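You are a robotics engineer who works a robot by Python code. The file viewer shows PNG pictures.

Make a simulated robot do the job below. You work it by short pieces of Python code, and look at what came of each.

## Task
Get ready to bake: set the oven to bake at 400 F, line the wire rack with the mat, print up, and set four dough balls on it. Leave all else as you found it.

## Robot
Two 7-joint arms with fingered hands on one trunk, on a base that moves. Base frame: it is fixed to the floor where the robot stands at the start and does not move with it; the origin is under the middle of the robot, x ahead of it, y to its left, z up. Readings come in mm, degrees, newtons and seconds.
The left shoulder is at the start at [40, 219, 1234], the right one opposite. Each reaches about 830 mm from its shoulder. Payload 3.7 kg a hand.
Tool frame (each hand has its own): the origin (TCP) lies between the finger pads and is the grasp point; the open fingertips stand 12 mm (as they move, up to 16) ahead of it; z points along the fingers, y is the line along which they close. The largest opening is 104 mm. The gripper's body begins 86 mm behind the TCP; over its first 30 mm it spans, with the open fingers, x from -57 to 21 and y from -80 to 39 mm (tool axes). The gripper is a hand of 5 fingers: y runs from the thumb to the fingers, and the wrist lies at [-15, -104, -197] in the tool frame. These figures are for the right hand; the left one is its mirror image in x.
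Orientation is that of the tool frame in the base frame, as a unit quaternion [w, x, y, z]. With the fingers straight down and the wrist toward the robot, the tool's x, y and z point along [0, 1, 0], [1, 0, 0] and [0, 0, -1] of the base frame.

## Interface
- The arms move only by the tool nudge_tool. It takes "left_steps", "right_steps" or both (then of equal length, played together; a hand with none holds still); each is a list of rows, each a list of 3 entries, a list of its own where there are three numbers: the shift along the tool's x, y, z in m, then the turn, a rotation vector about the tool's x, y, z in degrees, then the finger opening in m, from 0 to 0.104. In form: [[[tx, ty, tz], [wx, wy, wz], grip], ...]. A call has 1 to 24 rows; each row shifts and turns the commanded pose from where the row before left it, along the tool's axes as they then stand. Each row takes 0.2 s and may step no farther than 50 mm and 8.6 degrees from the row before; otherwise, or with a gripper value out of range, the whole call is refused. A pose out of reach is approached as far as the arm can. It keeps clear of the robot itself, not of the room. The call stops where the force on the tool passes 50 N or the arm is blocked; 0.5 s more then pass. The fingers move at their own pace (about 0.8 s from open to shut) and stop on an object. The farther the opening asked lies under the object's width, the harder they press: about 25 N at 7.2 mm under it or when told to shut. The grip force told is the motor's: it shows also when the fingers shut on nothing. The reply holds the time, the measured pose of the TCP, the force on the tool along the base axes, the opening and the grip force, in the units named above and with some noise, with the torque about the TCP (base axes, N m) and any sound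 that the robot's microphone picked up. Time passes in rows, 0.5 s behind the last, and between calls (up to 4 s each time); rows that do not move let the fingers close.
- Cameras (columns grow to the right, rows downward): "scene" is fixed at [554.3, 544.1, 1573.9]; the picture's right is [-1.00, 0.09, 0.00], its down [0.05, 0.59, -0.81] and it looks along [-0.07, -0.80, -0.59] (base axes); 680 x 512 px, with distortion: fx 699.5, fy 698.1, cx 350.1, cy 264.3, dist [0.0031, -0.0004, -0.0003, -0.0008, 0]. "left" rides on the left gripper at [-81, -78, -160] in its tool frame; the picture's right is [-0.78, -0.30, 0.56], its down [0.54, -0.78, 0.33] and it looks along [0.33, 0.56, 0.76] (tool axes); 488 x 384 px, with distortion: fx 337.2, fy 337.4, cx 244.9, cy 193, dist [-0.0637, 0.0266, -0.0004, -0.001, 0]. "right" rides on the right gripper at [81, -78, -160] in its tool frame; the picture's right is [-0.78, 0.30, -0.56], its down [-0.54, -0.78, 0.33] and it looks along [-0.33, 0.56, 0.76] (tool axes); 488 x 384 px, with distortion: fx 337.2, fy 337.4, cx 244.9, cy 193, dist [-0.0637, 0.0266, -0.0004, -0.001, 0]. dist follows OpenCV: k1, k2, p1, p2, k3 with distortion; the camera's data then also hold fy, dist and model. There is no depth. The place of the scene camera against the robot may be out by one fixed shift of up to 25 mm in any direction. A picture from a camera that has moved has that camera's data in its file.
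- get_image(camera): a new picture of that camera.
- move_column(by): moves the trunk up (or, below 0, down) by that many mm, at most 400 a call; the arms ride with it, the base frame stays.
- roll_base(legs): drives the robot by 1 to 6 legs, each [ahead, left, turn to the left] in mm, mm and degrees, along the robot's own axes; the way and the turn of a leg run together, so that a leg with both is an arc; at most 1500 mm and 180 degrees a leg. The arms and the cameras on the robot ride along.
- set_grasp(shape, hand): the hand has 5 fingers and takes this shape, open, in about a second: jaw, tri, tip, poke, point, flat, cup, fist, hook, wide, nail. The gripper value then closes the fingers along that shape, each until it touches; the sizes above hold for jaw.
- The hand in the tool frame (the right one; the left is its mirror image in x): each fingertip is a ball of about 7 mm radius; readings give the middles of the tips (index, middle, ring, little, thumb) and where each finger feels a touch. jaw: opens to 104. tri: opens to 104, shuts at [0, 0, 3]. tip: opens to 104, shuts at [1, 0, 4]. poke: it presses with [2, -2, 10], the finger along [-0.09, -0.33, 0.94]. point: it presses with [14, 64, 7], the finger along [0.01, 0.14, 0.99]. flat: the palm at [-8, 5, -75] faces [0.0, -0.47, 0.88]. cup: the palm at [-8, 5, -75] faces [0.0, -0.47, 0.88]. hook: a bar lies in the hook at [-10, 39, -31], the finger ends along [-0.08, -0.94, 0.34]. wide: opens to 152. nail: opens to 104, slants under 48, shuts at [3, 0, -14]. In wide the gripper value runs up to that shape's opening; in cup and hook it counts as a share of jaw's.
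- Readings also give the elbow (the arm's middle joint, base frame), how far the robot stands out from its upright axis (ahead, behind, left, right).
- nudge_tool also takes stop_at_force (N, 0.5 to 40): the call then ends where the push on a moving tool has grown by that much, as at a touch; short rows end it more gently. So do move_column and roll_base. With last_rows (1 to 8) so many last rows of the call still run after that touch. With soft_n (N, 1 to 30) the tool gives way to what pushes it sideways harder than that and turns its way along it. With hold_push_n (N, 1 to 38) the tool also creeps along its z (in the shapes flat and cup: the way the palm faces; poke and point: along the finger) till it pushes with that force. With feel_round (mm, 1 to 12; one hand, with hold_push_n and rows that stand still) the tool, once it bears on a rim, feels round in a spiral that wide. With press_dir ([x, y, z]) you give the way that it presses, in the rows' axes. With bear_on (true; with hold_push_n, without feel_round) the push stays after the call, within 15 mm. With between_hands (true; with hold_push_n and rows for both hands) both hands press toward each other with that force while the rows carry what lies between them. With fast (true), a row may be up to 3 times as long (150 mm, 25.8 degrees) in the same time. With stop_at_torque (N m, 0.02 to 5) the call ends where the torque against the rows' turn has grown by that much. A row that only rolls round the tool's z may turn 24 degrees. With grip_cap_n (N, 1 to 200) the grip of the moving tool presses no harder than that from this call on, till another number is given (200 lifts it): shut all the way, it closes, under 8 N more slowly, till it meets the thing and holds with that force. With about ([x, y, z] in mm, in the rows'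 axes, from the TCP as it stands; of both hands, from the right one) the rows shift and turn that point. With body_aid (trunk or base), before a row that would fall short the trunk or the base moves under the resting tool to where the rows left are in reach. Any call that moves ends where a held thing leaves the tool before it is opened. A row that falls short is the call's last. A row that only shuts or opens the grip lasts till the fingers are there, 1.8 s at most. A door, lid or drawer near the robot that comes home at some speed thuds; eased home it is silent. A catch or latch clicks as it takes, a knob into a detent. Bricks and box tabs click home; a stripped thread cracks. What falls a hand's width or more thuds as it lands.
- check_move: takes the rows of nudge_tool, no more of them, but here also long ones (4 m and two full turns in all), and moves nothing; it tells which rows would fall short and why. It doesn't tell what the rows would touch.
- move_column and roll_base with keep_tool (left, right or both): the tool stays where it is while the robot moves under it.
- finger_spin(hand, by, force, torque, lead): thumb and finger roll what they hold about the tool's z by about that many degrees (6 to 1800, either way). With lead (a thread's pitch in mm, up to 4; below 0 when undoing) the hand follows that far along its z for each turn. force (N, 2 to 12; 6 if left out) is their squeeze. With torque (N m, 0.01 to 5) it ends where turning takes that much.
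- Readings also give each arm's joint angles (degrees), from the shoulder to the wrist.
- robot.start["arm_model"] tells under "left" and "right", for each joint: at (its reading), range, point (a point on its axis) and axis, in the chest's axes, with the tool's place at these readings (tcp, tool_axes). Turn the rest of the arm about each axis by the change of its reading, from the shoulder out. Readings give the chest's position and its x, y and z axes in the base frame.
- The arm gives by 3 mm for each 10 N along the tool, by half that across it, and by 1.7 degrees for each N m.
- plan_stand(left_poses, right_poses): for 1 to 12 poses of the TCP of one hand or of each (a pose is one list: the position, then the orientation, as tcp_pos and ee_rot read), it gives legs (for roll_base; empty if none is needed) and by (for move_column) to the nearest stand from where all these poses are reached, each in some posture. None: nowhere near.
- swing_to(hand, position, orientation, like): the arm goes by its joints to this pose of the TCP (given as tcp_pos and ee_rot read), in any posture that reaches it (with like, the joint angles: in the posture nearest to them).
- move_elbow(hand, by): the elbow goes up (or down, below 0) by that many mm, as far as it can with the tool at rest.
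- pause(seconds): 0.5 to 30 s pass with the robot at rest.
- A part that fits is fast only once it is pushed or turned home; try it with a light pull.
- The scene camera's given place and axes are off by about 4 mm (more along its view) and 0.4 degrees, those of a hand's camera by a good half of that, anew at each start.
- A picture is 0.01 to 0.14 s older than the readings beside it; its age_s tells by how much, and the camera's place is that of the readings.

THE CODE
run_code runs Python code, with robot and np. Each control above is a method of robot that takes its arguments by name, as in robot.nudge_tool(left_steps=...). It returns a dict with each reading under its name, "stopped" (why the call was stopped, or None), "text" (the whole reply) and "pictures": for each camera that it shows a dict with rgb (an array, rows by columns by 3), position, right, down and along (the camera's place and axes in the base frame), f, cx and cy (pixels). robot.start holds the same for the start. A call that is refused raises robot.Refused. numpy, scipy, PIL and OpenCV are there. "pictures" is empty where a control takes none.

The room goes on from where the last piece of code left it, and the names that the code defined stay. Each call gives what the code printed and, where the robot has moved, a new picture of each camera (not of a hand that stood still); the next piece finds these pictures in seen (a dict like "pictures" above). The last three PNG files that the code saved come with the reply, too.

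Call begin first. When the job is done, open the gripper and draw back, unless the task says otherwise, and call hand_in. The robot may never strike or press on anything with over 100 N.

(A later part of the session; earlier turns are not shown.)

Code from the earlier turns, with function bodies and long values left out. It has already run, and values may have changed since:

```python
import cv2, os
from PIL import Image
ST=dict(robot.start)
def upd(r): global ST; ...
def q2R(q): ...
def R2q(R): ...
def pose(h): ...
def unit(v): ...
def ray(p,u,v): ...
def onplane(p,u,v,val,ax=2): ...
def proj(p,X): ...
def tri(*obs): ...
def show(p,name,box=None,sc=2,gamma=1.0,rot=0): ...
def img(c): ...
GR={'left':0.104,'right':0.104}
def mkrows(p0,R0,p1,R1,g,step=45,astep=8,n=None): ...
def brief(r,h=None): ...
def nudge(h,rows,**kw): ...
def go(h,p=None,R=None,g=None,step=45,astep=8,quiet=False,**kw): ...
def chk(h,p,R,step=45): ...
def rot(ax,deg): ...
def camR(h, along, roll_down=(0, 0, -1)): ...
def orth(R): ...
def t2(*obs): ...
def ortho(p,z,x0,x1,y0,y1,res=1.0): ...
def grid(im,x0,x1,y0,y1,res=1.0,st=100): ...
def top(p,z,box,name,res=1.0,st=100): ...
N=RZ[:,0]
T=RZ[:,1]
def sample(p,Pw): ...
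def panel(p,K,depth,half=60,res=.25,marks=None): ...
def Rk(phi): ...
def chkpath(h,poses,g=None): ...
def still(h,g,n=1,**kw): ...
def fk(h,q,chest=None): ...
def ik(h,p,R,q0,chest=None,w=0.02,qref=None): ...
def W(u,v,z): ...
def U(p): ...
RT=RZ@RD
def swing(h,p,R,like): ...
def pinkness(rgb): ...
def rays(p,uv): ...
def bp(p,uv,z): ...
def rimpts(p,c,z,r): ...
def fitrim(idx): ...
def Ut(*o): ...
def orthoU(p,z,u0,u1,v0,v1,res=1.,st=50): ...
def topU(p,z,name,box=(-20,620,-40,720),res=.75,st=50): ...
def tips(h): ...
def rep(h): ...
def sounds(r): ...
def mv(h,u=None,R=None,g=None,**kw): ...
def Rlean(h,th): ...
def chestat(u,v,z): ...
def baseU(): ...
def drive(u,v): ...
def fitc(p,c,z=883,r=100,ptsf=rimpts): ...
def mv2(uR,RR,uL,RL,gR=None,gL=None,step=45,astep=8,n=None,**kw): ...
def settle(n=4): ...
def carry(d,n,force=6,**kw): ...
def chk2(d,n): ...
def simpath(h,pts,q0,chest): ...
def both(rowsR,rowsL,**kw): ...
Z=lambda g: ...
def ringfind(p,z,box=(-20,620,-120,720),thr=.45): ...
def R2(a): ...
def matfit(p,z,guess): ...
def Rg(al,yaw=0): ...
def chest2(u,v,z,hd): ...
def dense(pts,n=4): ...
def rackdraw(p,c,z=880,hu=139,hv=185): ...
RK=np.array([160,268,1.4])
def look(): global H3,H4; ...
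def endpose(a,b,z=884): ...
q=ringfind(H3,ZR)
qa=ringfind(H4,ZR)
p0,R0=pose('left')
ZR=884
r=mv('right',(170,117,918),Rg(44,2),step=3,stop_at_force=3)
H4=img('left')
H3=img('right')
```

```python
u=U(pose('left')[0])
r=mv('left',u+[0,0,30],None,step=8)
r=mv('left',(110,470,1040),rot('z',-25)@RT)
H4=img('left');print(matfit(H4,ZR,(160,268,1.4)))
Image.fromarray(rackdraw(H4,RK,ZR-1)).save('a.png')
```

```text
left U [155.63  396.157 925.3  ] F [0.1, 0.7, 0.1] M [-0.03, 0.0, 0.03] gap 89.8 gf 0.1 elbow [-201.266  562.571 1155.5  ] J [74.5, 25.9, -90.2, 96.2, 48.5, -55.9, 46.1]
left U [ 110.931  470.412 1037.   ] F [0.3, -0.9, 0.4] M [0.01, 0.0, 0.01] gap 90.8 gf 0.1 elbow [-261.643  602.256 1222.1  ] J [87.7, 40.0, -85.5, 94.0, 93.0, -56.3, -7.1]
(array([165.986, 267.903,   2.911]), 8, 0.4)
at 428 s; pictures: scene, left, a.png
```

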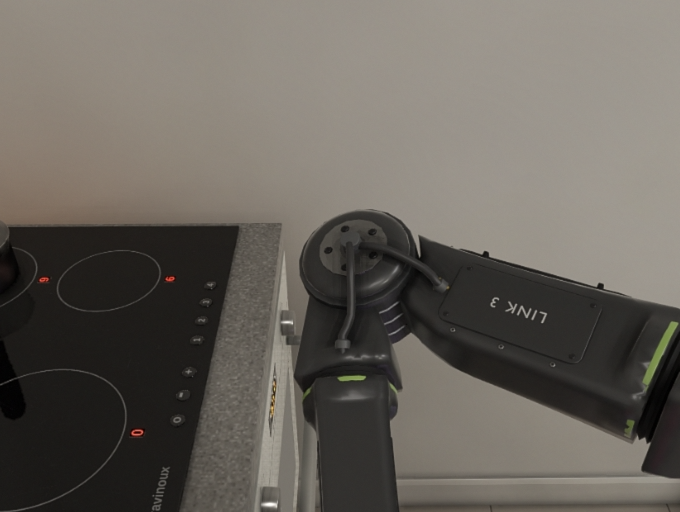

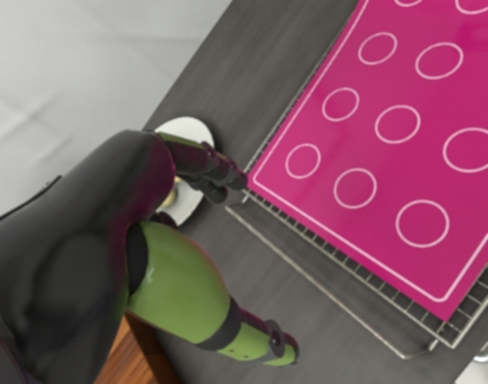

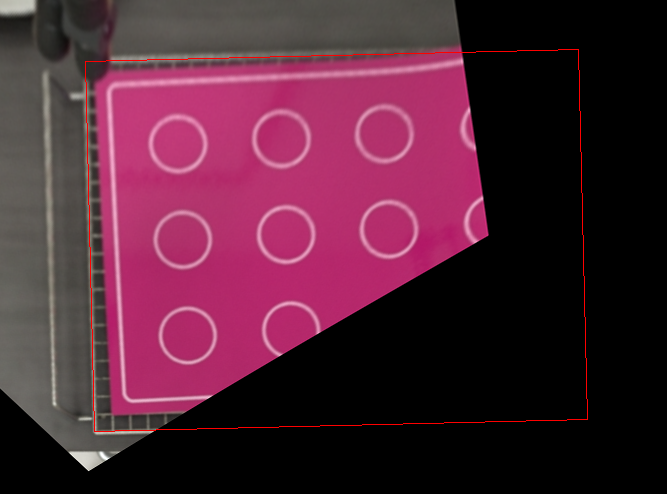

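```python
settle(2)
r=mv('right',(162.5,115,916),Rg(44,1.4),step=2);settle(2)
r=still('right',0.018,3);rep('right');sounds(r)
r=mv('right',(163,86,930),Rg(46,1.4),step=3,stop_at_force=4)
r=mv('right',(163,60,985),Rg(44,1.4),step=8)
r=mv('right',(190,130,1110),Rg(40,1.4))
H4=img('left');H3=img('right');print(matfit(H4,ZR,(160,268,1.4)),matfit(H3,ZR,(160,268,1.4)))
Image.fromarray(np.hstack([rackdraw(H4,RK,ZR-1),rackdraw(H3,RK,ZR-1)])).save('a.png')
```

```text
right U [163.605 114.991 916.   ] F [-0.5, 0.7, -0.2] M [0.0, -0.02, -0.04] gap 0.0 gf 12.1 elbow [ 152.955 -235.191 1221.   ] J [88.8, 72.5, -111.3, 129.9, -105.7, 64.1, 3.6]
right U [163.397 115.075 916.1  ] F [-0.3, -0.2, 0.0] M [0.0, -0.02, 0.02] gap 18.2 gf 0.1 elbow [ 152.955 -235.191 1221.   ] J [88.8, 72.5, -111.3, 129.9, -105.7, 64.1, 3.5]
right U [161.154  85.6   931.1  ] F [0.0, -0.3, 0.3] M [0.02, 0.02, 0.02] gap 18.2 gf 0.0 elbow [ 131.435 -259.495 1221.8  ] J [90.7, 78.1, -110.2, 132.7, -103.5, 68.6, -0.2]
right U [163.562  59.409 985.2  ] F [-0.1, 0.6, 1.2] M [-0.01, -0.02, -0.01] gap 18.2 gf 0.0 elbow [  96.694 -295.296 1227.7  ] J [96.3, 87.5, -103.8, 136.1, -94.1, 76.1, -7.7]
right U [ 190.332  130.685 1109.9  ] F [0.1, -0.6, 0.0] M [0.0, 0.02, 0.03] gap 18.2 gf 0.1 elbow [ 143.74  -242.854 1266.8  ] J [107.7, 73.9, -92.3, 126.1, -76.9, 85.6, -3.1]
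(array([164.597, 266.774,   1.111]), 8, 0.5) (array([159.21 , 262.634,   1.028]), 9, 0.5)
at 439 s; pictures: scene, right, a.png
```

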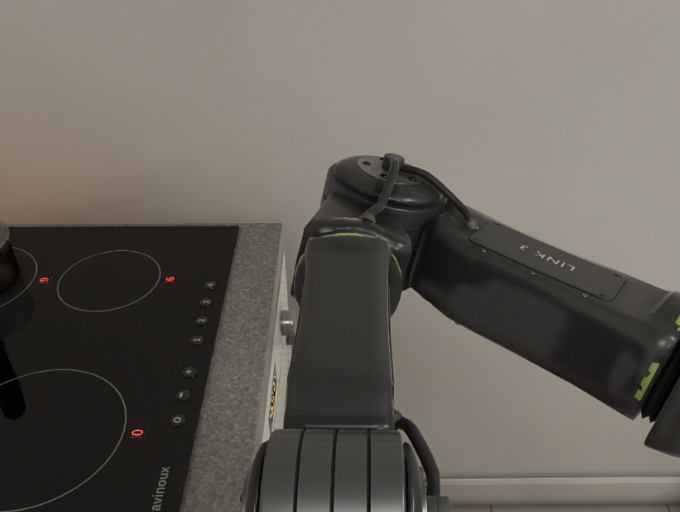

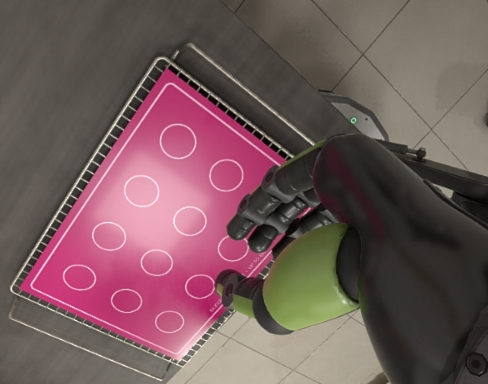

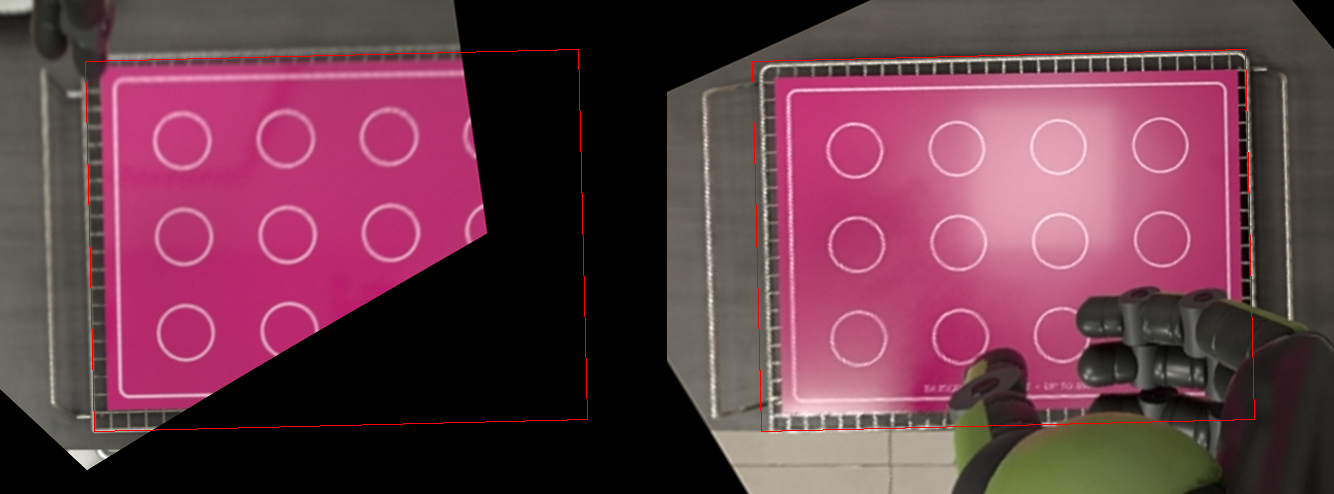

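```python
MAT=np.array([161.5,265,1.1])
r=mv('right',(280,80,1140),Rg(35,2))
q,e=ik('right',W(290,100,1140),RT,[75,60,-40,110,70,-95,37]);print(q,e)
r=swing('right',W(290,100,1140),RT,q);rep('right')
r=mv('left',(60,560,1120),RT)
r=upd(robot.roll_base(legs=[[0,0,-35.1]]));sounds(r);print(baseU(),ST['robot x, y, heading']);rep('left');rep('right')
```

```text
right U [ 280.604   78.557 1140.6  ] F [-0.8, 1.3, -0.4] M [-0.03, 0.02, -0.03] gap 18.2 gf 0.1 elbow [ 124.352 -264.981 1260.3  ] J [106.5, 79.7, -88.8, 107.4, -73.3, 89.7, -26.9]
[  74.158   59.388  -49.713  118.778   55.14  -113.      75.14 ] 0.011009027079379006
right pos [669.4, 427.2, 1139.6] q [0.0, 0.735, 0.678, 0.002] F [0.3, -0.6, 0.3] gap 18.2 gf 0.0 J [75.3, 59.9, -50.6, 119.7, 56.1, -113.0, 76.2]
right U [ 290.251  100.802 1139.6  ] F [0.3, -0.6, 0.3] M [0.01, -0.02, 0.0] gap 18.2 gf 0.0 elbow [ 180.254 -179.221 1203.2  ] J [75.3, 59.9, -50.6, 119.7, 56.1, -113.0, 76.2]
left U [  60.774  561.382 1120.8  ] F [0.9, -0.3, -0.7] M [-0.04, -0.05, -0.03] gap 90.8 gf 0.0 elbow [-330.147  617.01  1259.   ] J [94.7, 52.4, -81.2, 99.0, 86.9, -65.6, 13.0]
[-273.251   96.898    0.   ] [107.4, 468.5, -4.5]
left U [ 265.588  287.626 1120.6  ] F [0.2, -0.3, 0.4] M [0.0, -0.02, 0.0] gap 90.8 gf 0.0 elbow [ -23.656  559.605 1258.3  ] J [94.8, 52.3, -81.2, 99.0, 86.9, -65.7, 12.9]
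right U [ 189.153 -221.243 1139.3  ] F [0.5, 0.0, 0.9] M [0.01, -0.03, 0.02] gap 18.2 gf 0.1 elbow [ -60.551 -384.595 1205.3  ] J [75.3, 60.0, -50.6, 119.7, 56.1, -112.9, 76.1]
at 449 s; pictures: scene, right, left
```

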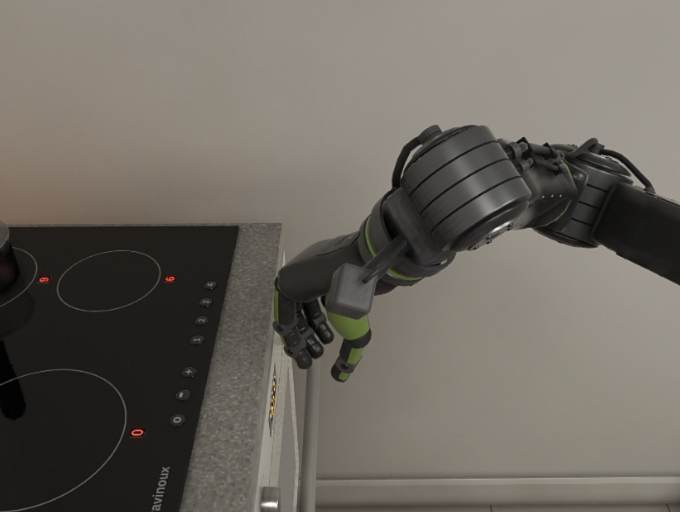

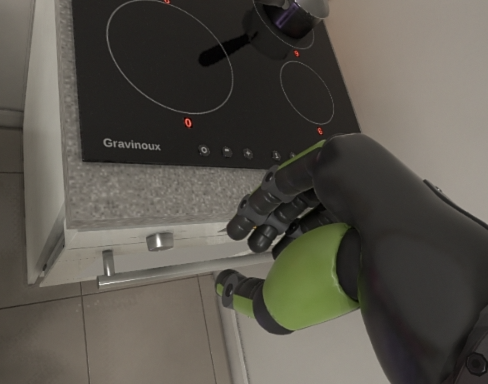

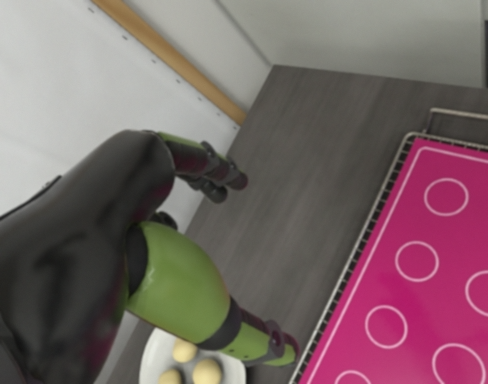

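```python
r=drive(-269,362)
r=mv2((330,200,1130),Rlean('right',22),(330,560,1130),Rlean('left',22))
r=upd(robot.move_column(by=float(1099-U(ST['chest position'])[2])));sounds(r)
for h in('left','right'):
    r=upd(robot.set_grasp(shape='tip',hand=h)); GR[h]=0.104
r=mv2((432,400,940),Rlean('right',22),(432,618,940),Rlean('left',22))
def rimpts2(p,c,z,r):
    br=p['rgb'].astype(np.float32)[...,1];out=[]
    for a in np.radians(np.arange(0,360,4)):
        rr=np.arange(r-14,r+14,.25)
        uv=proj(p,[W(c[0]+x*np.cos(a),c[1]+x*np.sin(a),z) for x in rr]).astype(np.float32)
        if uv.min()<1 or uv[:,0].max()>486 or uv[:,1].max()>382: continue
        g=cv2.remap(br,uv[None,:,0],uv[None,:,1],cv2.INTER_LINEAR)[0]
        if not(g[:8].mean()>130 and g[-16:].mean()<g[:8].mean()-50): continue
        th=(g[:8].mean()+np.median(g[-16:]))/2
        out.append(uv[np.argmax(g<th)])
    return np.array(out)
for h in('right','left'):
    p=img(h);print(h,fitc(p,(430,513),ptsf=rimpts2))
```

```text
base [-267.401  365.833    0.   ] [134.8, 736.1, -4.6]
right U [ 329.532  199.872 1133.3  ] F [0.0, 1.0, -0.6] M [0.0, 0.02, -0.02] gap 18.2 gf 0.0 elbow [  19.423  -46.893 1176.3  ] J [73.1, 40.6, -49.4, 91.5, 64.8, -78.0, 48.6]
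left U [ 331.832  560.317 1131.5  ] F [0.3, -0.6, -0.2] M [0.01, -0.01, -0.02] gap 90.8 gf 0.1 elbow [  -6.943  816.975 1246.5  ] J [92.0, 50.3, -79.3, 90.2, 80.9, -61.0, 49.1]
right U [431.953 400.733 940.4  ] F [-0.3, 0.2, 0.2] M [0.02, -0.03, 0.0] gap 91.9 gf 0.1 elbow [  87.341  148.884 1053.5  ] J [79.8, 2.5, -57.3, 47.6, 51.3, -64.0, 45.9]
left U [432.6   618.386 944.1  ] F [-0.2, -0.4, 0.7] M [0.0, -0.02, 0.01] gap 103.9 gf 0.0 elbow [  36.106  758.238 1089.4  ] J [86.9, 37.1, -76.6, 52.7, 90.6, -56.2, 19.7]
right (array([427.774, 512.685,  97.623]), array([425.405, 514.431]), 48)
left (array([431.284, 518.288,  97.965]), array([429.156, 516.947]), 47)
at 461 s; pictures: scene, right, left
```

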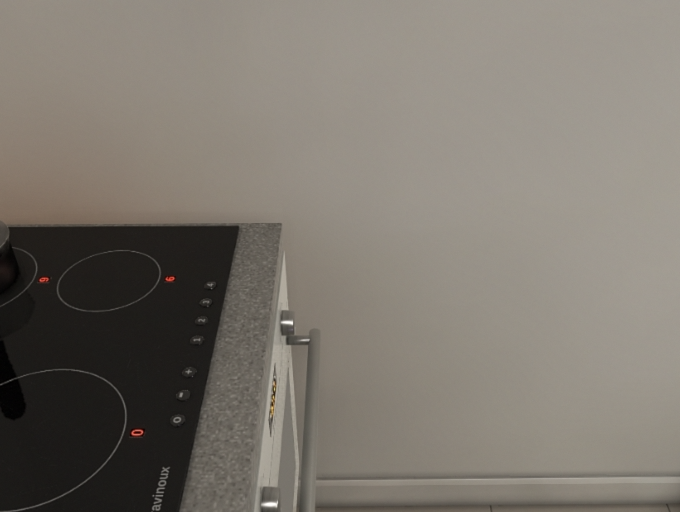

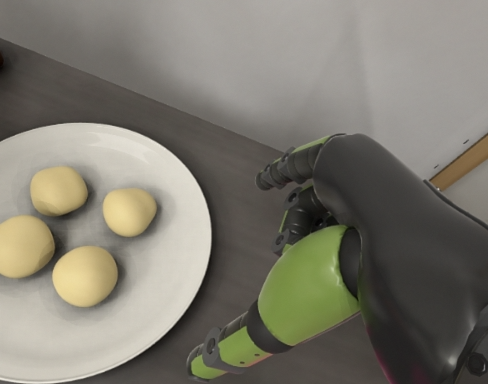

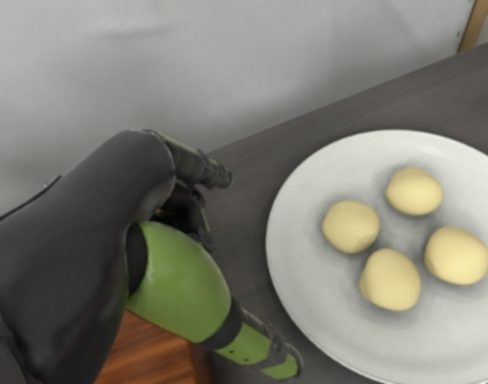

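```python
print(ST['right_fingertips'],ST['left_fingertips'])
r=mv2((432,413,895),Rlean('right',22),(432,617,895),Rlean('left',22),step=12);settle(3)
r=mv2((432,420,872.5),Rlean('right',22),(432,610,872.5),Rlean('left',22),step=3,stop_at_force=3);settle(3)
print(tips('left')[[0,4]],tips('right')[[0,4]])
```

```text
[[-0.3, 57.5, 3.1], [-9.6, -2.8, -46.8], [-24.7, -6.9, -54.9], [-35.1, -7.8, -61.0], [-0.2, -60.2, 2.1]] [[0.2, 58.0, 1.7], [10.1, -2.8, -46.7], [24.1, -6.1, -55.8], [35.4, -8.2, -61.8], [-0.5, -59.7, 1.4]]
right U [429.735 412.092 895.9  ] F [-0.2, -0.5, -0.2] M [-0.02, 0.04, -0.01] gap 91.9 gf 0.1 elbow [  84.148  156.152 1033.2  ] J [76.2, 1.3, -60.8, 45.8, 50.4, -58.3, 47.3]
left U [430.886 617.245 892.5  ] F [-0.2, -1.1, 0.1] M [0.0, -0.02, -0.06] gap 103.9 gf 0.0 elbow [  34.93   759.147 1071.3  ] J [81.2, 37.3, -76.8, 53.3, 89.7, -50.6, 18.9]
right U [433.962 420.658 870.9  ] F [0.1, -0.3, 0.6] M [0.01, 0.0, -0.01] gap 91.9 gf 0.0 elbow [  82.225  166.33  1028.3  ] J [74.4, -0.9, -61.0, 41.9, 49.2, -54.9, 47.0]
left U [431.124 610.542 874.7  ] F [-0.6, 0.0, 0.0] M [0.01, -0.01, 0.01] gap 103.9 gf 0.1 elbow [  35.717  755.598 1057.5  ] J [79.2, 36.3, -76.9, 52.9, 88.8, -48.6, 19.2]
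   left_touch: [-, -, -, [53.6, 17.4, -49.7], -]
[[489.341 610.313 873.165]
 [371.641 609.764 873.674]] [[491.601 421.268 867.735]
 [373.903 421.328 868.938]]
at 471 s; pictures: scene, right, left
```

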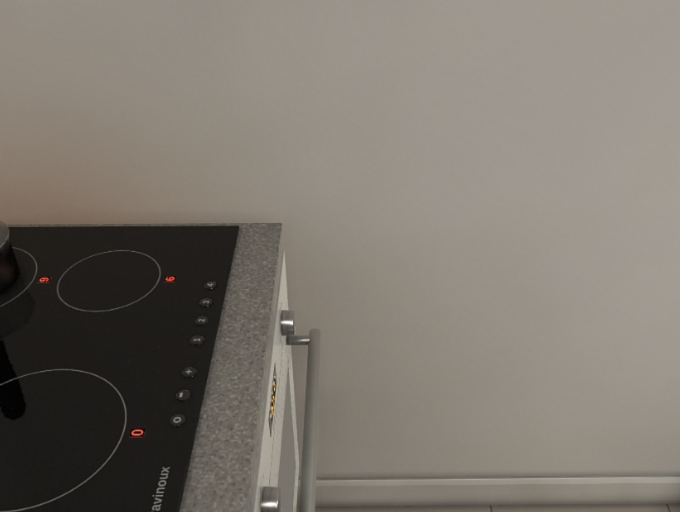

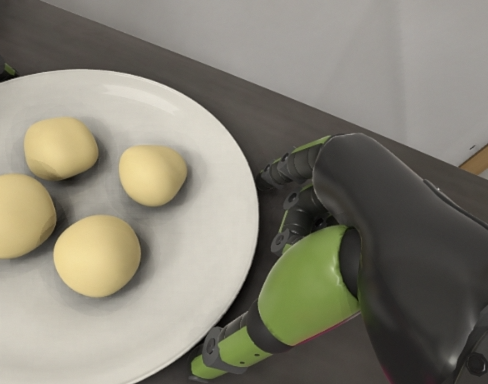

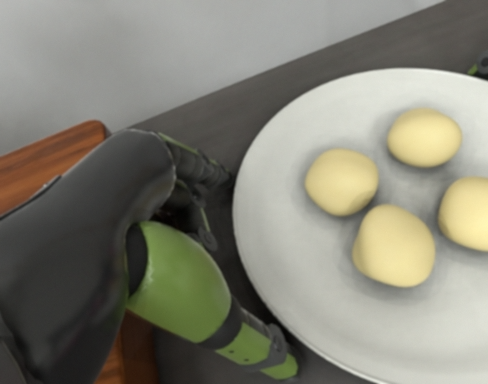

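```python
r=mv2((432,426.5,872.3),Rlean('right',22),(432,603.5,872.3),Rlean('left',22),n=6);settle(2)
print(tips('left')[[0,4]],tips('right')[[0,4]])
r=carry((0,0,0),8)
r=carry((0,0,11),7)
settle();rep('left');rep('right');print(tips('left')[[0,4]],tips('right')[[0,4]])
```

```text
right U [431.366 427.974 871.8  ] F [-0.6, -2.1, -0.4] M [-0.02, -0.01, 0.02] gap 91.8 gf 0.1 elbow [  82.679  168.172 1031.1  ] J [75.7, -1.1, -64.0, 42.3, 50.5, -54.6, 48.9]
left U [433.264 603.893 871.1  ] F [-0.5, 0.4, -0.2] M [-0.03, 0.0, -0.03] gap 103.9 gf 0.1 elbow [  38.205  754.595 1055.4  ] J [79.2, 35.6, -77.0, 52.9, 88.3, -48.4, 20.1]
   right_touch: [-, -, -, -, [5.9, -54.7, -6.3]]
[[491.302 603.647 869.629]
 [373.502 603.726 870.673]] [[488.888 428.639 868.908]
 [371.481 428.066 870.131]]
right U [431.868 429.218 871.9  ] F [0.6, -5.5, -1.6] M [0.04, -0.09, 0.09] gap 86.1 gf 0.1 elbow [  83.084  173.121 1029.8  ] J [75.8, -1.8, -63.9, 41.2, 50.2, -54.4, 48.7]
left U [432.656 600.232 870.5  ] F [1.2, 5.5, -0.2] M [-0.04, -0.08, -0.18] gap 98.6 gf 0.2 elbow [  39.937  753.028 1054.8  ] J [79.2, 35.5, -77.1, 53.5, 87.6, -48.3, 20.9]
   left_touch: [[-5.7, 51.0, -8.5], -, -, -, [-4.9, -55.2, -10.1]]
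   right_touch: [[6.1, 51.6, -5.7], -, -, -, [5.4, -54.4, -7.6]]
right U [432.45  429.465 882.3  ] F [0.1, -6.2, -2.2] M [0.01, -0.01, 0.01] gap 87.8 gf 0.1 elbow [  83.24   169.923 1035.9  ] J [76.5, -1.5, -63.5, 42.1, 50.4, -55.9, 49.1]
left U [431.662 601.356 880.6  ] F [0.2, 4.8, -2.0] M [-0.03, -0.02, -0.01] gap 96.9 gf 0.0 elbow [  38.947  755.357 1059.6  ] J [80.1, 36.0, -76.9, 54.3, 87.1, -49.3, 21.6]
   left_touch: [[-4.9, 50.6, -5.1], -, -, -, [-1.9, -52.9, -9.0]]
   right_touch: [[5.4, 47.6, -5.1], -, -, -, [6.2, -54.0, -6.4]]
left U [431.812 601.368 880.8  ] F [0.3, 5.03, -2.35] M [-0.08, -0.03, -0.05] gap 98.1 gf 0.0 elbow [  38.947  755.357 1059.6  ] J [80.1, 36.1, -76.9, 54.4, 87.0, -49.2, 21.6]
right U [432.363 429.308 882.35 ] F [-0.5, -5.18, -2.15] M [0.09, 0.08, -0.02] gap 84.6 gf 0.0 elbow [  83.24   169.923 1035.9  ] J [76.6, -1.5, -63.4, 42.0, 50.5, -55.9, 49.0]
[[491.323 599.697 879.216]
 [373.523 601.702 878.51 ]] [[482.868 429.931 878.012]
 [376.377 431.216 881.544]]
at 482 s; pictures: scene, right, left
```

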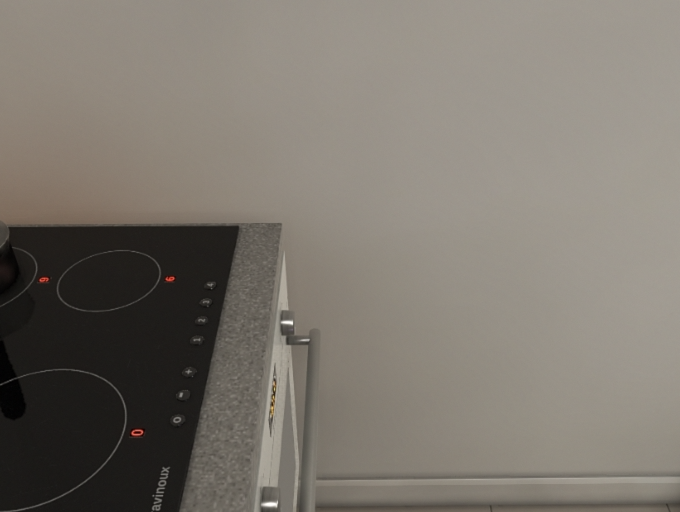

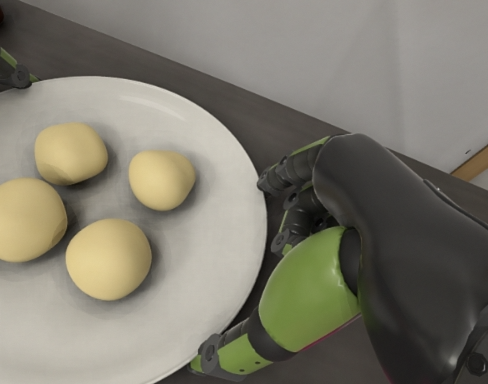

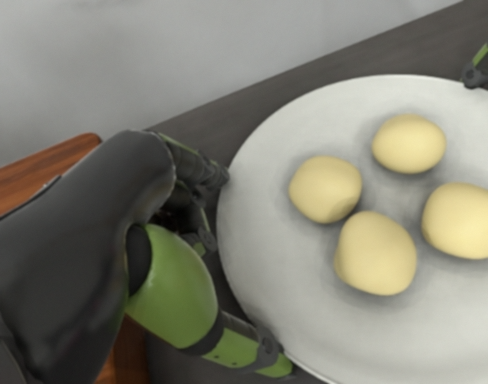

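```python
t=chk2((4,-304,0),12);print(t.split('\n')[0])
if 'short' not in t:
    r=carry((2,-152,1),20)
    if not r['stopped']: r=carry((2,-152,0),20)
    settle(2);print(tips('left')[[0,4]],tips('right')[[0,4]])
```

```text
every row is in reach
right U [433.501 276.758 883.9  ] F [0.5, -6.6, -1.2] M [0.06, 0.07, -0.11] gap 84.7 gf 0.1 elbow [  68.777   60.41  1017.7  ] J [71.6, 18.9, -56.9, 57.3, 56.6, -59.5, 38.9]
left U [434.738 448.41  881.6  ] F [-1.4, 5.5, -2.5] M [-0.04, -0.12, -0.11] gap 99.2 gf 0.1 elbow [  72.571  685.328 1058.1  ] J [81.4, 21.8, -80.1, 57.0, 72.2, -49.2, 44.0]
   left_touch: [[-5.0, 55.9, 0.5], -, -, -, [-1.7, -53.5, -7.0]]
   right_touch: [[5.9, 46.3, -3.5], -, -, -, [6.8, -54.4, -7.7]]
right U [438.308 122.246 883.1  ] F [1.2, -6.1, -2.4] M [0.02, 0.07, -0.05] gap 86.5 gf 0.0 elbow [  42.265    0.892 1017.3  ] J [69.8, 30.6, -48.7, 51.6, 68.0, -60.4, 17.2]
left U [437.747 295.057 880.3  ] F [-0.9, 6.5, -2.3] M [-0.08, -0.1, -0.14] gap 99.3 gf 0.0 elbow [  89.893  551.084 1062.2  ] J [82.6, -2.7, -79.4, 36.6, 65.8, -49.2, 49.6]
   left_touch: [[-5.2, 56.7, 3.1], -, -, -, [-0.9, -54.9, -5.9]]
   right_touch: [[5.5, 46.0, -3.8], -, -, -, [7.2, -53.0, -8.8]]
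[[498.295 294.844 880.498]
 [378.606 299.188 879.817]] [[488.675 124.424 879.745]
 [381.57  124.223 882.557]]
at 495 s; pictures: scene, right, left
```

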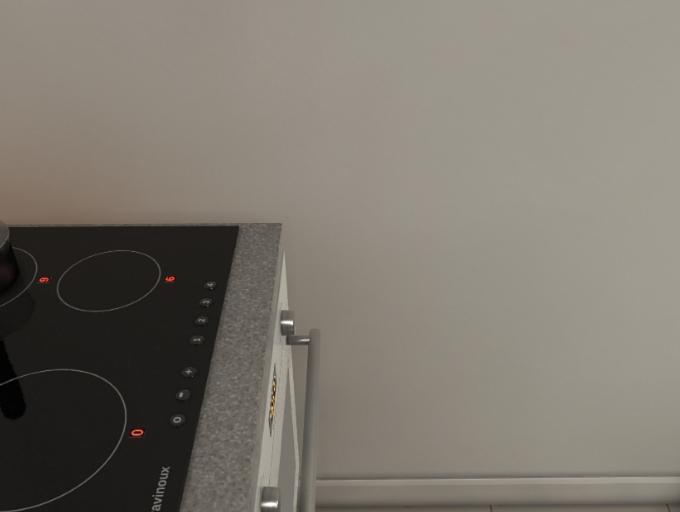

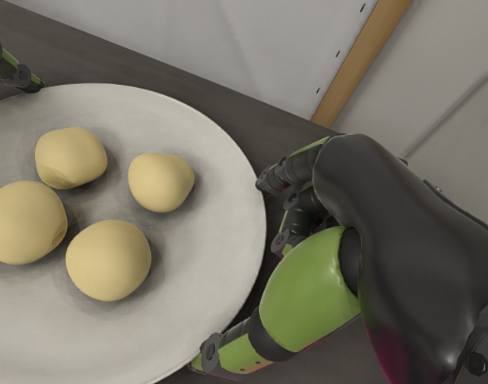

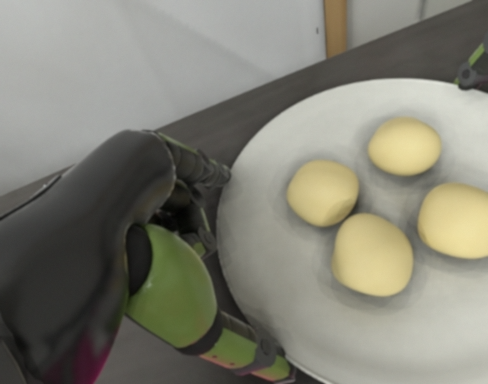

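```python
r=carry((-1,2,-7),6,force=5)
r=carry((0,0,-2.5),3,force=4);settle(2);rep('right');rep('left');print(tips('left')[[0,4]],tips('right')[[0,4]])
uR=U(pose('right')[0]);uL=U(pose('left')[0])
r=mv2(uR+[0,-11,0],None,uL+[0,13,0],None,n=10)
r=mv2(uR+[0,-25,35],None,uL+[0,27,35],None,n=6)
r=mv2((420,90,990),RT,(400,350,1010),RT)
J1=img('right');J2=img('left')
for p in(J1,J2): print(fitc(p,(435,212),ptsf=rimpts2))
```

```text
right U [436.924 123.238 877.3  ] F [0.6, -4.2, -0.8] M [0.01, -0.06, -0.01] gap 86.1 gf 0.0 elbow [  38.084   -3.256 1014.4  ] J [69.0, 30.7, -48.7, 52.1, 67.8, -59.7, 17.4]
left U [436.889 296.995 875.9  ] F [-0.8, 5.1, 0.5] M [-0.02, -0.1, -0.08] gap 99.1 gf 0.0 elbow [  86.32   553.104 1057.8  ] J [82.0, -2.1, -79.5, 37.4, 65.2, -48.7, 50.0]
   left_touch: [[-4.4, 56.8, 1.8], -, -, -, [-0.9, -53.8, -6.0]]
   right_touch: [[5.4, 47.5, -4.4], -, -, -, [6.6, -52.6, -8.9]]
right U [437.187 122.456 872.6  ] F [-0.4, -4.3, -0.4] M [0.04, -0.06, 0.02] gap 85.6 gf 0.1 elbow [  44.068   -1.571 1011.3  ] J [68.7, 30.6, -48.6, 51.8, 67.9, -59.3, 16.9]
left U [436.291 296.947 874.3  ] F [-0.7, 5.0, 0.2] M [-0.04, -0.08, -0.12] gap 99.1 gf 0.1 elbow [  87.528  551.797 1059.2  ] J [81.7, -2.0, -79.5, 37.5, 65.0, -48.5, 50.1]
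   left_touch: [[-4.4, 53.2, -1.4], -, -, -, [-2.7, -54.3, -7.2]]
   right_touch: [[6.2, 47.2, -4.8], -, -, -, [6.0, -52.8, -8.9]]
right U [437.088 122.448 872.6  ] F [0.05, -4.75, -0.1] M [0.02, -0.07, -0.02] gap 86.2 gf 0.0 elbow [  44.068   -1.571 1011.3  ] J [68.7, 30.7, -48.6, 52.0, 67.8, -59.3, 17.0]
left U [435.838 296.96  874.05 ] F [0.2, 4.65, 1.55] M [-0.03, -0.09, -0.08] gap 99.1 gf 0.0 elbow [  83.204  555.663 1061.9  ] J [81.7, -1.9, -79.5, 37.9, 64.9, -48.5, 50.3]
[[496.54  296.215 873.621]
 [376.944 298.126 873.677]] [[487.422 124.614 869.49 ]
 [381.799 123.765 871.682]]
right U [435.26  116.483 875.3  ] F [-0.2, -0.1, -0.3] M [0.02, -0.02, 0.02] gap 98.6 gf 0.1 elbow [  38.095   -2.152 1013.8  ] J [68.7, 31.0, -48.1, 51.1, 68.6, -59.6, 15.5]
left U [433.889 308.09  876.3  ] F [0.7, 0.0, -0.9] M [0.03, 0.01, 0.02] gap 90.5 gf 0.1 elbow [  87.25   567.726 1059.2  ] J [82.4, 0.8, -82.3, 40.9, 67.1, -48.1, 51.5]
right U [438.323  98.37  907.4  ] F [0.1, -0.5, -0.4] M [0.01, -0.03, 0.0] gap 98.6 gf 0.0 elbow [  41.152   -7.725 1031.7  ] J [72.1, 31.8, -46.8, 49.2, 69.8, -63.2, 13.3]
left U [436.37  324.642 908.2  ] F [0.2, 0.0, 0.6] M [0.0, 0.0, 0.0] gap 90.5 gf 0.2 elbow [  90.691  586.061 1074.9  ] J [84.9, 3.8, -80.5, 44.4, 68.1, -51.5, 50.9]
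right U [420.224  91.396 988.6  ] F [0.2, -0.5, 0.2] M [0.02, 0.01, 0.01] gap 98.6 gf 0.1 elbow [  52.07    -8.752 1079.6  ] J [83.6, 32.0, -55.9, 59.9, 55.0, -78.0, 20.8]
left U [ 399.843  349.693 1010.7  ] F [0.7, -0.6, 0.5] M [0.0, 0.01, -0.01] gap 90.5 gf 0.1 elbow [  86.157  568.842 1158.   ] J [100.2, 0.6, -86.0, 48.3, 67.1, -74.9, 49.6]
(array([432.054, 210.224,  98.067]), array([430.692, 212.204]), 51)
(array([434.746, 214.57 ,  98.77 ]), array([433.911, 213.286]), 50)
at 507 s; pictures: scene, right, left
```

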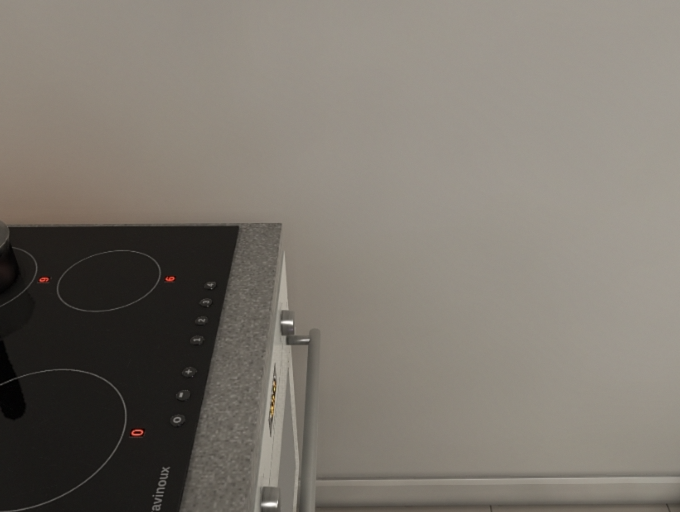

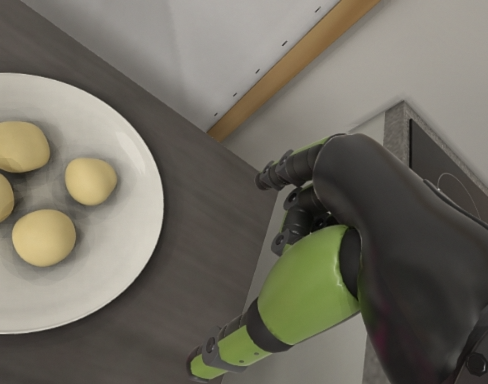

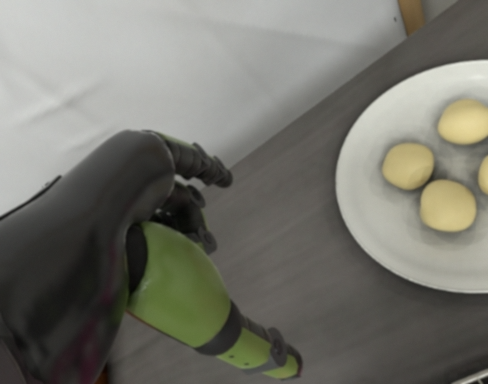

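```python
r=mv2((330,150,1040),RT,(300,470,1080),RT)
r=drive(-272,300)
for h in('left','right'):
    r=upd(robot.set_grasp(shape='tri',hand=h)); GR[h]=0.104
def balls(p,z=882,box=(330,540,110,320)):
    a=p['rgb'].astype(float);m=((a[...,0]-a[...,2])/(a[...,0]+10)>.2)&(a[...,0]>110)&(a[...,1]>a[...,0]*.8)&(a[...,0]>a[...,1]*1.02)
    m=cv2.morphologyEx(m.astype(np.uint8),cv2.MORPH_OPEN,np.ones((3,3),np.uint8))
    return m
VB=[]
r=mv('left',(380,290,1000),rot('z',-20)@RT,g=.056);VB.append(img('left'))
r=mv('left',(250,520,1080),RT)
r=mv('right',(400,150,980),rot('z',20)@RT,g=.056);VB.append(img('right'))
r=mv('right',(410,160,950),rot('z',55)@RT);VB.append(img('right'))
Image.fromarray(np.hstack([orthoU(p,882,330,540,110,320,.45,25) for p in VB])).save('a.png')
```

```text
right U [ 329.575  148.209 1040.8  ] F [-0.2, 0.9, 0.3] M [0.03, -0.01, -0.01] gap 98.6 gf 0.1 elbow [  32.683  -33.386 1089.4  ] J [84.7, 37.6, -55.1, 87.2, 57.4, -93.5, 38.0]
left U [ 301.363  470.183 1079.1  ] F [0.1, 0.5, -1.2] M [0.04, -0.03, 0.03] gap 90.5 gf 0.0 elbow [  46.215  721.129 1186.7  ] J [105.7, 29.5, -80.1, 88.8, 71.5, -88.5, 57.8]
base [-272.638  300.001    0.   ] [124.3, 670.9, -4.3]
left U [380.604 289.557 999.8  ] F [-0.3, -0.9, 0.1] M [0.01, 0.01, -0.01] gap 50.1 gf 0.1 elbow [  82.009  544.33  1139.7  ] J [95.7, 8.3, -80.0, 57.9, 70.2, -70.0, 31.4]
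left U [ 251.411  519.938 1079.5  ] F [-0.1, 0.4, 0.1] M [-0.01, -0.02, 0.02] gap 55.3 gf 0.2 elbow [ -21.31   749.906 1165.6  ] J [105.3, 50.1, -77.0, 102.1, 76.0, -88.5, 50.0]
right U [400.852 147.623 981.1  ] F [0.2, 0.5, -0.3] M [-0.01, 0.01, -0.03] gap 55.2 gf 0.0 elbow [  64.931  -32.698 1073.5  ] J [82.2, 23.7, -56.5, 62.5, 60.6, -76.5, 11.6]
right U [411.272 161.504 949.3  ] F [0.3, -0.5, 0.8] M [0.01, 0.0, -0.01] gap 55.2 gf 0.0 elbow [  79.004   15.586 1081.8  ] J [83.8, 14.5, -50.2, 35.0, 78.5, -77.4, -41.1]
at 522 s; pictures: scene, right, left, a.png
```

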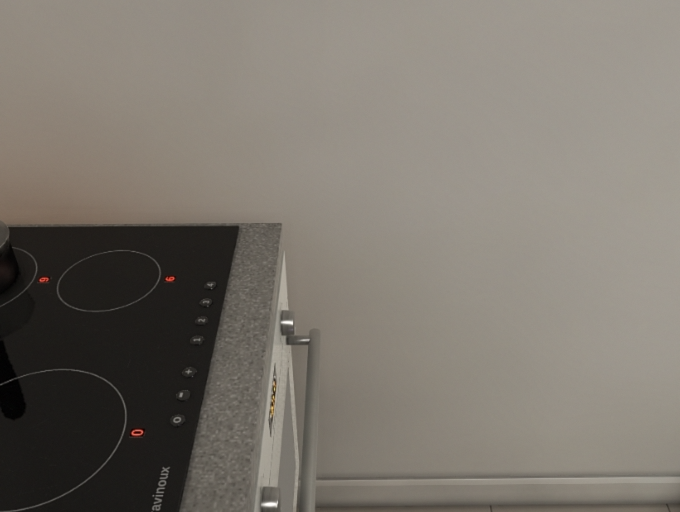

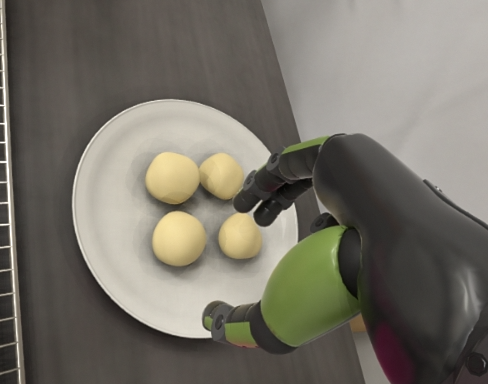

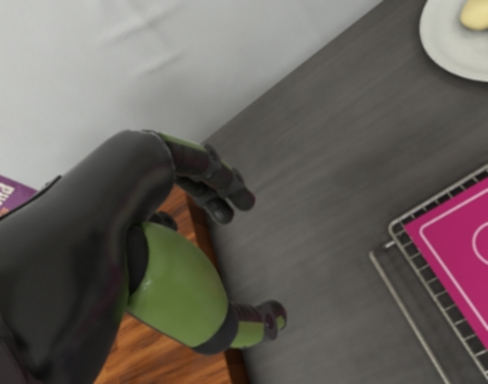

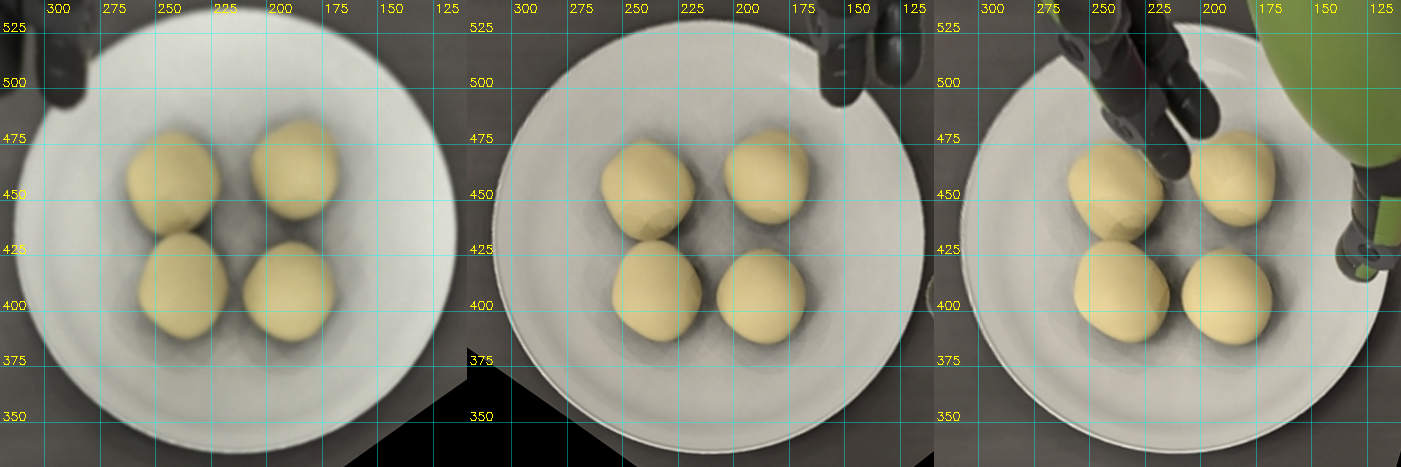

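```python
BALL={'BL':((455.5,240.5),55),'BR':((461.5,186),40),'FL':((410,236.3),25),'FR':((407.7,189),30)}
SPOT=[MAT[:2]+R2(MAT[2])@np.array([0,b*76.8]) for b in(1.5,.5,-.5,-1.5)];print(SPOT)
def Rb(y): return rot('z',y)@RT@rot('x',-1.0)
for cu,cv,cz,hd in[(-272,330,1150,20),(-272,330,1190,25)]:
    ch=chest2(cu,cv,cz,hd);print(cu,cv,cz,hd)
    pts=[]
    for (k,(c,y)),s in zip(BALL.items(),SPOT):
        pts+=[((*c,960),Rb(y)),((*c,885),Rb(y)),((*s.round(0),960),Rb(y)),((*s.round(0),905),Rb(y))]
    for o in simpath('right',pts,ST['right_joint angles'],ch): print(*o)
```

```text
[array([159.288, 380.179]), array([160.763, 303.393]), array([162.237, 226.607]), array([163.712, 149.821])]
-272 330 1150 20
(455.5, 240.5, 960) 0.0 [ 73.  38. -46.  51.  78. -73. -33.] [ 136.   50. 1088.]
(455.5, 240.5, 885) 0.0 [ 65.  37. -46.  48.  78. -66. -37.] [ 128.   53. 1056.]
(np.float64(159.0), np.float64(380.0), 960) 0.0 [ 52.  40. -45. 127.  55. -89.  31.] [ 100.   29. 1009.]
(np.float64(159.0), np.float64(380.0), 905) 0.0 [ 45.  42. -48. 126.  48. -82.  30.] [ 79.  14. 986.]
(461.5, 186, 960) 0.0 [ 65.  42. -35.  58.  65. -74. -19.] [ 121.   23. 1067.]
(461.5, 186, 885) 0.0 [ 58.  41. -35.  56.  66. -66. -22.] [ 110.   24. 1035.]
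(np.float64(161.0), np.float64(303.0), 960) 0.0 [ 41.  49. -31. 137.  52. -95.  39.] [ 63. -25. 999.]
(np.float64(161.0), np.float64(303.0), 905) 0.0 [ 32.  50. -34. 136.  44. -86.  38.] [ 36. -41. 981.]
(410, 236.3, 960) 0.0 [ 56.  42. -32.  83.  49. -80.  14.] [ 106.   17. 1032.]
(410, 236.3, 885) 0.0 [ 48.  42. -33.  82.  46. -71.  14.] [  88.   13. 1002.]
(np.float64(162.0), np.float64(227.0), 960) 1.6 [ 31.  64. -21. 142.  54. -92.  50.] [  20.  -94. 1035.]
(np.float64(162.0), np.float64(227.0), 905) 0.0 [ 19.  65. -24. 141.  43. -83.  51.] [  -5. -105. 1023.]
(407.7, 189, 960) 0.0 [ 53.  48. -27.  83.  56. -79.   3.] [  91.  -12. 1033.]
(407.7, 189, 885) 0.0 [ 44.  47. -28.  81.  54. -69.   2.] [  74.  -15. 1004.]
(np.float64(164.0), np.float64(150.0), 960) 0.0 [ 45. 101. -48. 140.  68. -52.  42.] [ -76. -164. 1193.]
(np.float64(164.0), np.float64(150.0), 905) 0.0 [ 40.  98. -56. 139.  53. -46.  49.] [ -63. -161. 1180.]
-272 330 1190 25
(455.5, 240.5, 960) 0.0 [ 64.  47. -44.  58.  80. -69. -31.] [ 138.   35. 1106.]
(455.5, 240.5, 885) 0.0 [ 57.  45. -44.  53.  81. -61. -37.] [ 130.   43. 1077.]
(np.float64(159.0), np.float64(380.0), 960) 0.0 [ 41.  46. -40. 131.  49. -85.  31.] [  94.   19. 1029.]
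(np.float64(159.0), np.float64(380.0), 905) 0.0 [ 34.  47. -44. 128.  42. -77.  30.] [  72.    6. 1011.]
(461.5, 186, 960) 0.0 [ 54.  49. -28.  64.  66. -71. -18.] [ 120.   15. 1081.]
(461.5, 186, 885) 0.0 [ 47.  47. -28.  60.  66. -62. -22.] [ 109.   20. 1053.]
(np.float64(161.0), np.float64(303.0), 960) 0.0 [ 23.  51. -21. 140.  45. -92.  37.] [  45.  -29. 1011.]
(np.float64(161.0), np.float64(303.0), 905) 0.0 [ 14.  51. -23. 137.  36. -82.  35.] [ 16. -43. 997.]
(410, 236.3, 960) 0.0 [ 43.  46. -21.  88.  46. -79.  13.] [ 100.   19. 1039.]
(410, 236.3, 885) 0.0 [ 36.  44. -22.  84.  43. -69.  12.] [  81.   18. 1013.]
(np.float64(162.0), np.float64(227.0), 960) 11.3 [   6.   46.    5.  142.   44. -101.   33.] [-10. -39. 975.]
(np.float64(162.0), np.float64(227.0), 905) 1.2 [ -7.  42.   3. 142.  31. -90.  30.] [-64. -49. 957.]
(407.7, 189, 960) 0.0 [ 36.  42.  -3.  87.  45. -84.  -4.] [  85.   26. 1012.]
(407.7, 189, 885) 0.0 [ 29.  39.  -2.  84.  43. -74.  -7.] [ 61.  26. 985.]
(np.float64(164.0), np.float64(150.0), 960) 0.5 [ 38. 110. -58. 142.  54. -38.  53.] [ -63. -146. 1272.]
(np.float64(164.0), np.float64(150.0), 905) 0.0 [ 37. 104. -68. 139.  35. -37.  63.] [ -40. -146. 1241.]
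at 522 s; pictures: none, as the robot has not moved
```

```python
for cu,cv,cz,hd in[(-272,345,1150,15)]:
    ch=chest2(cu,cv,cz,hd);print(cu,cv,cz,hd)
    pts=[]
    for (k,(c,y)),s in zip(BALL.items(),SPOT):
        s=s.round(0).tolist()
        pts+=[((*c,950),Rb(y)),((*c,885),Rb(y)),((*s,950),Rb(55)),((*s,905),Rb(55))]
    for o in simpath('right',pts,ST['right_joint angles'],ch): print(*o)
r=mv('right',(330,160,1010),Rb(40))
r=mv('left',(180,520,1100),rot('z',-30)@RT)
r=drive(-272,345)
r=upd(robot.roll_base(legs=[[0,0,15]]));sounds(r);print(baseU(),ST['robot x, y, heading'])
r=upd(robot.move_column(by=50));rep('left');rep('right')
```

```text
-272 345 1150 15
(455.5, 240.5, 950) 0.0 [ 76.  30. -47.  41.  78. -72. -39.] [ 125.   75. 1095.]
(455.5, 240.5, 885) 0.0 [ 70.  29. -47.  38.  79. -66. -44.] [ 120.   80. 1067.]
(159.0, 380.0, 950) 0.0 [ 51.  36. -45. 124.  54. -88.  26.] [ 74.  33. 997.]
(159.0, 380.0, 905) 0.0 [ 45.  37. -48. 124.  49. -82.  25.] [ 56.  22. 977.]
(461.5, 186, 950) 0.0 [ 69.  35. -36.  50.  64. -73. -25.] [ 111.   45. 1071.]
(461.5, 186, 885) 0.0 [ 63.  34. -36.  48.  65. -66. -28.] [ 103.   48. 1043.]
(161.0, 303.0, 950) 0.0 [ 43.  50. -34. 129.  63. -84.  19.] [  34.  -40. 1006.]
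(161.0, 303.0, 905) 0.0 [ 36.  50. -37. 129.  57. -77.  17.] [ 15. -48. 991.]
(410, 236.3, 950) 0.0 [ 60.  38. -38.  78.  50. -77.  12.] [  92.   26. 1037.]
(410, 236.3, 885) 0.0 [ 53.  38. -39.  76.  48. -69.  11.] [  78.   24. 1010.]
(162.0, 227.0, 950) 0.0 [ 38.  71. -33. 130.  76. -67.  11.] [ -23. -120. 1075.]
(162.0, 227.0, 905) 0.0 [ 32.  71. -36. 130.  70. -60.  10.] [ -32. -123. 1065.]
(407.7, 189, 950) 0.0 [ 61.  47. -42.  77.  62. -72.   3.] [  78.  -15. 1056.]
(407.7, 189, 885) 0.0 [ 55.  46. -43.  76.  60. -64.   2.] [  67.  -15. 1031.]
(164.0, 150.0, 950) 0.0 [ 50.  92. -52. 127.  94. -49.  -6.] [ -88. -159. 1160.]
(164.0, 150.0, 905) 0.0 [ 45.  91. -57. 126.  88. -42.  -6.] [ -83. -157. 1153.]
right U [ 329.084  159.305 1008.6  ] F [1.3, -0.1, -0.8] M [0.04, -0.04, 0.01] gap 55.2 gf 0.1 elbow [  43.119  -72.074 1066.   ] J [80.0, 32.0, -52.3, 79.7, 73.1, -81.4, 0.6]
left U [ 179.952  520.308 1098.7  ] F [-0.2, 1.1, -0.6] M [0.0, 0.04, 0.01] gap 55.3 gf 0.1 elbow [ -68.499  784.032 1153.1  ] J [104.0, 60.4, -69.1, 109.8, 94.4, -83.6, 22.0]
base [-271.163  345.265    0.   ] [129.4, 715.9, -4.5]
[-269.446  347.61     0.   ] [131.3, 718.1, 10.6]
left U [ 106.946  674.55  1149.8  ] F [-0.3, -1.4, -0.3] M [-0.01, -0.01, 0.02] gap 55.3 gf 0.0 elbow [-196.751  866.813 1203.9  ] J [104.4, 60.2, -69.0, 109.6, 94.7, -84.2, 22.3]
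right U [ 346.167  365.941 1058.1  ] F [0.6, 0.1, 0.2] M [-0.01, 0.03, 0.02] gap 55.2 gf 0.0 elbow [ 132.793   67.768 1116.2  ] J [80.0, 32.0, -52.4, 79.6, 73.2, -81.3, 0.6]
at 528 s; pictures: scene, right, left
```

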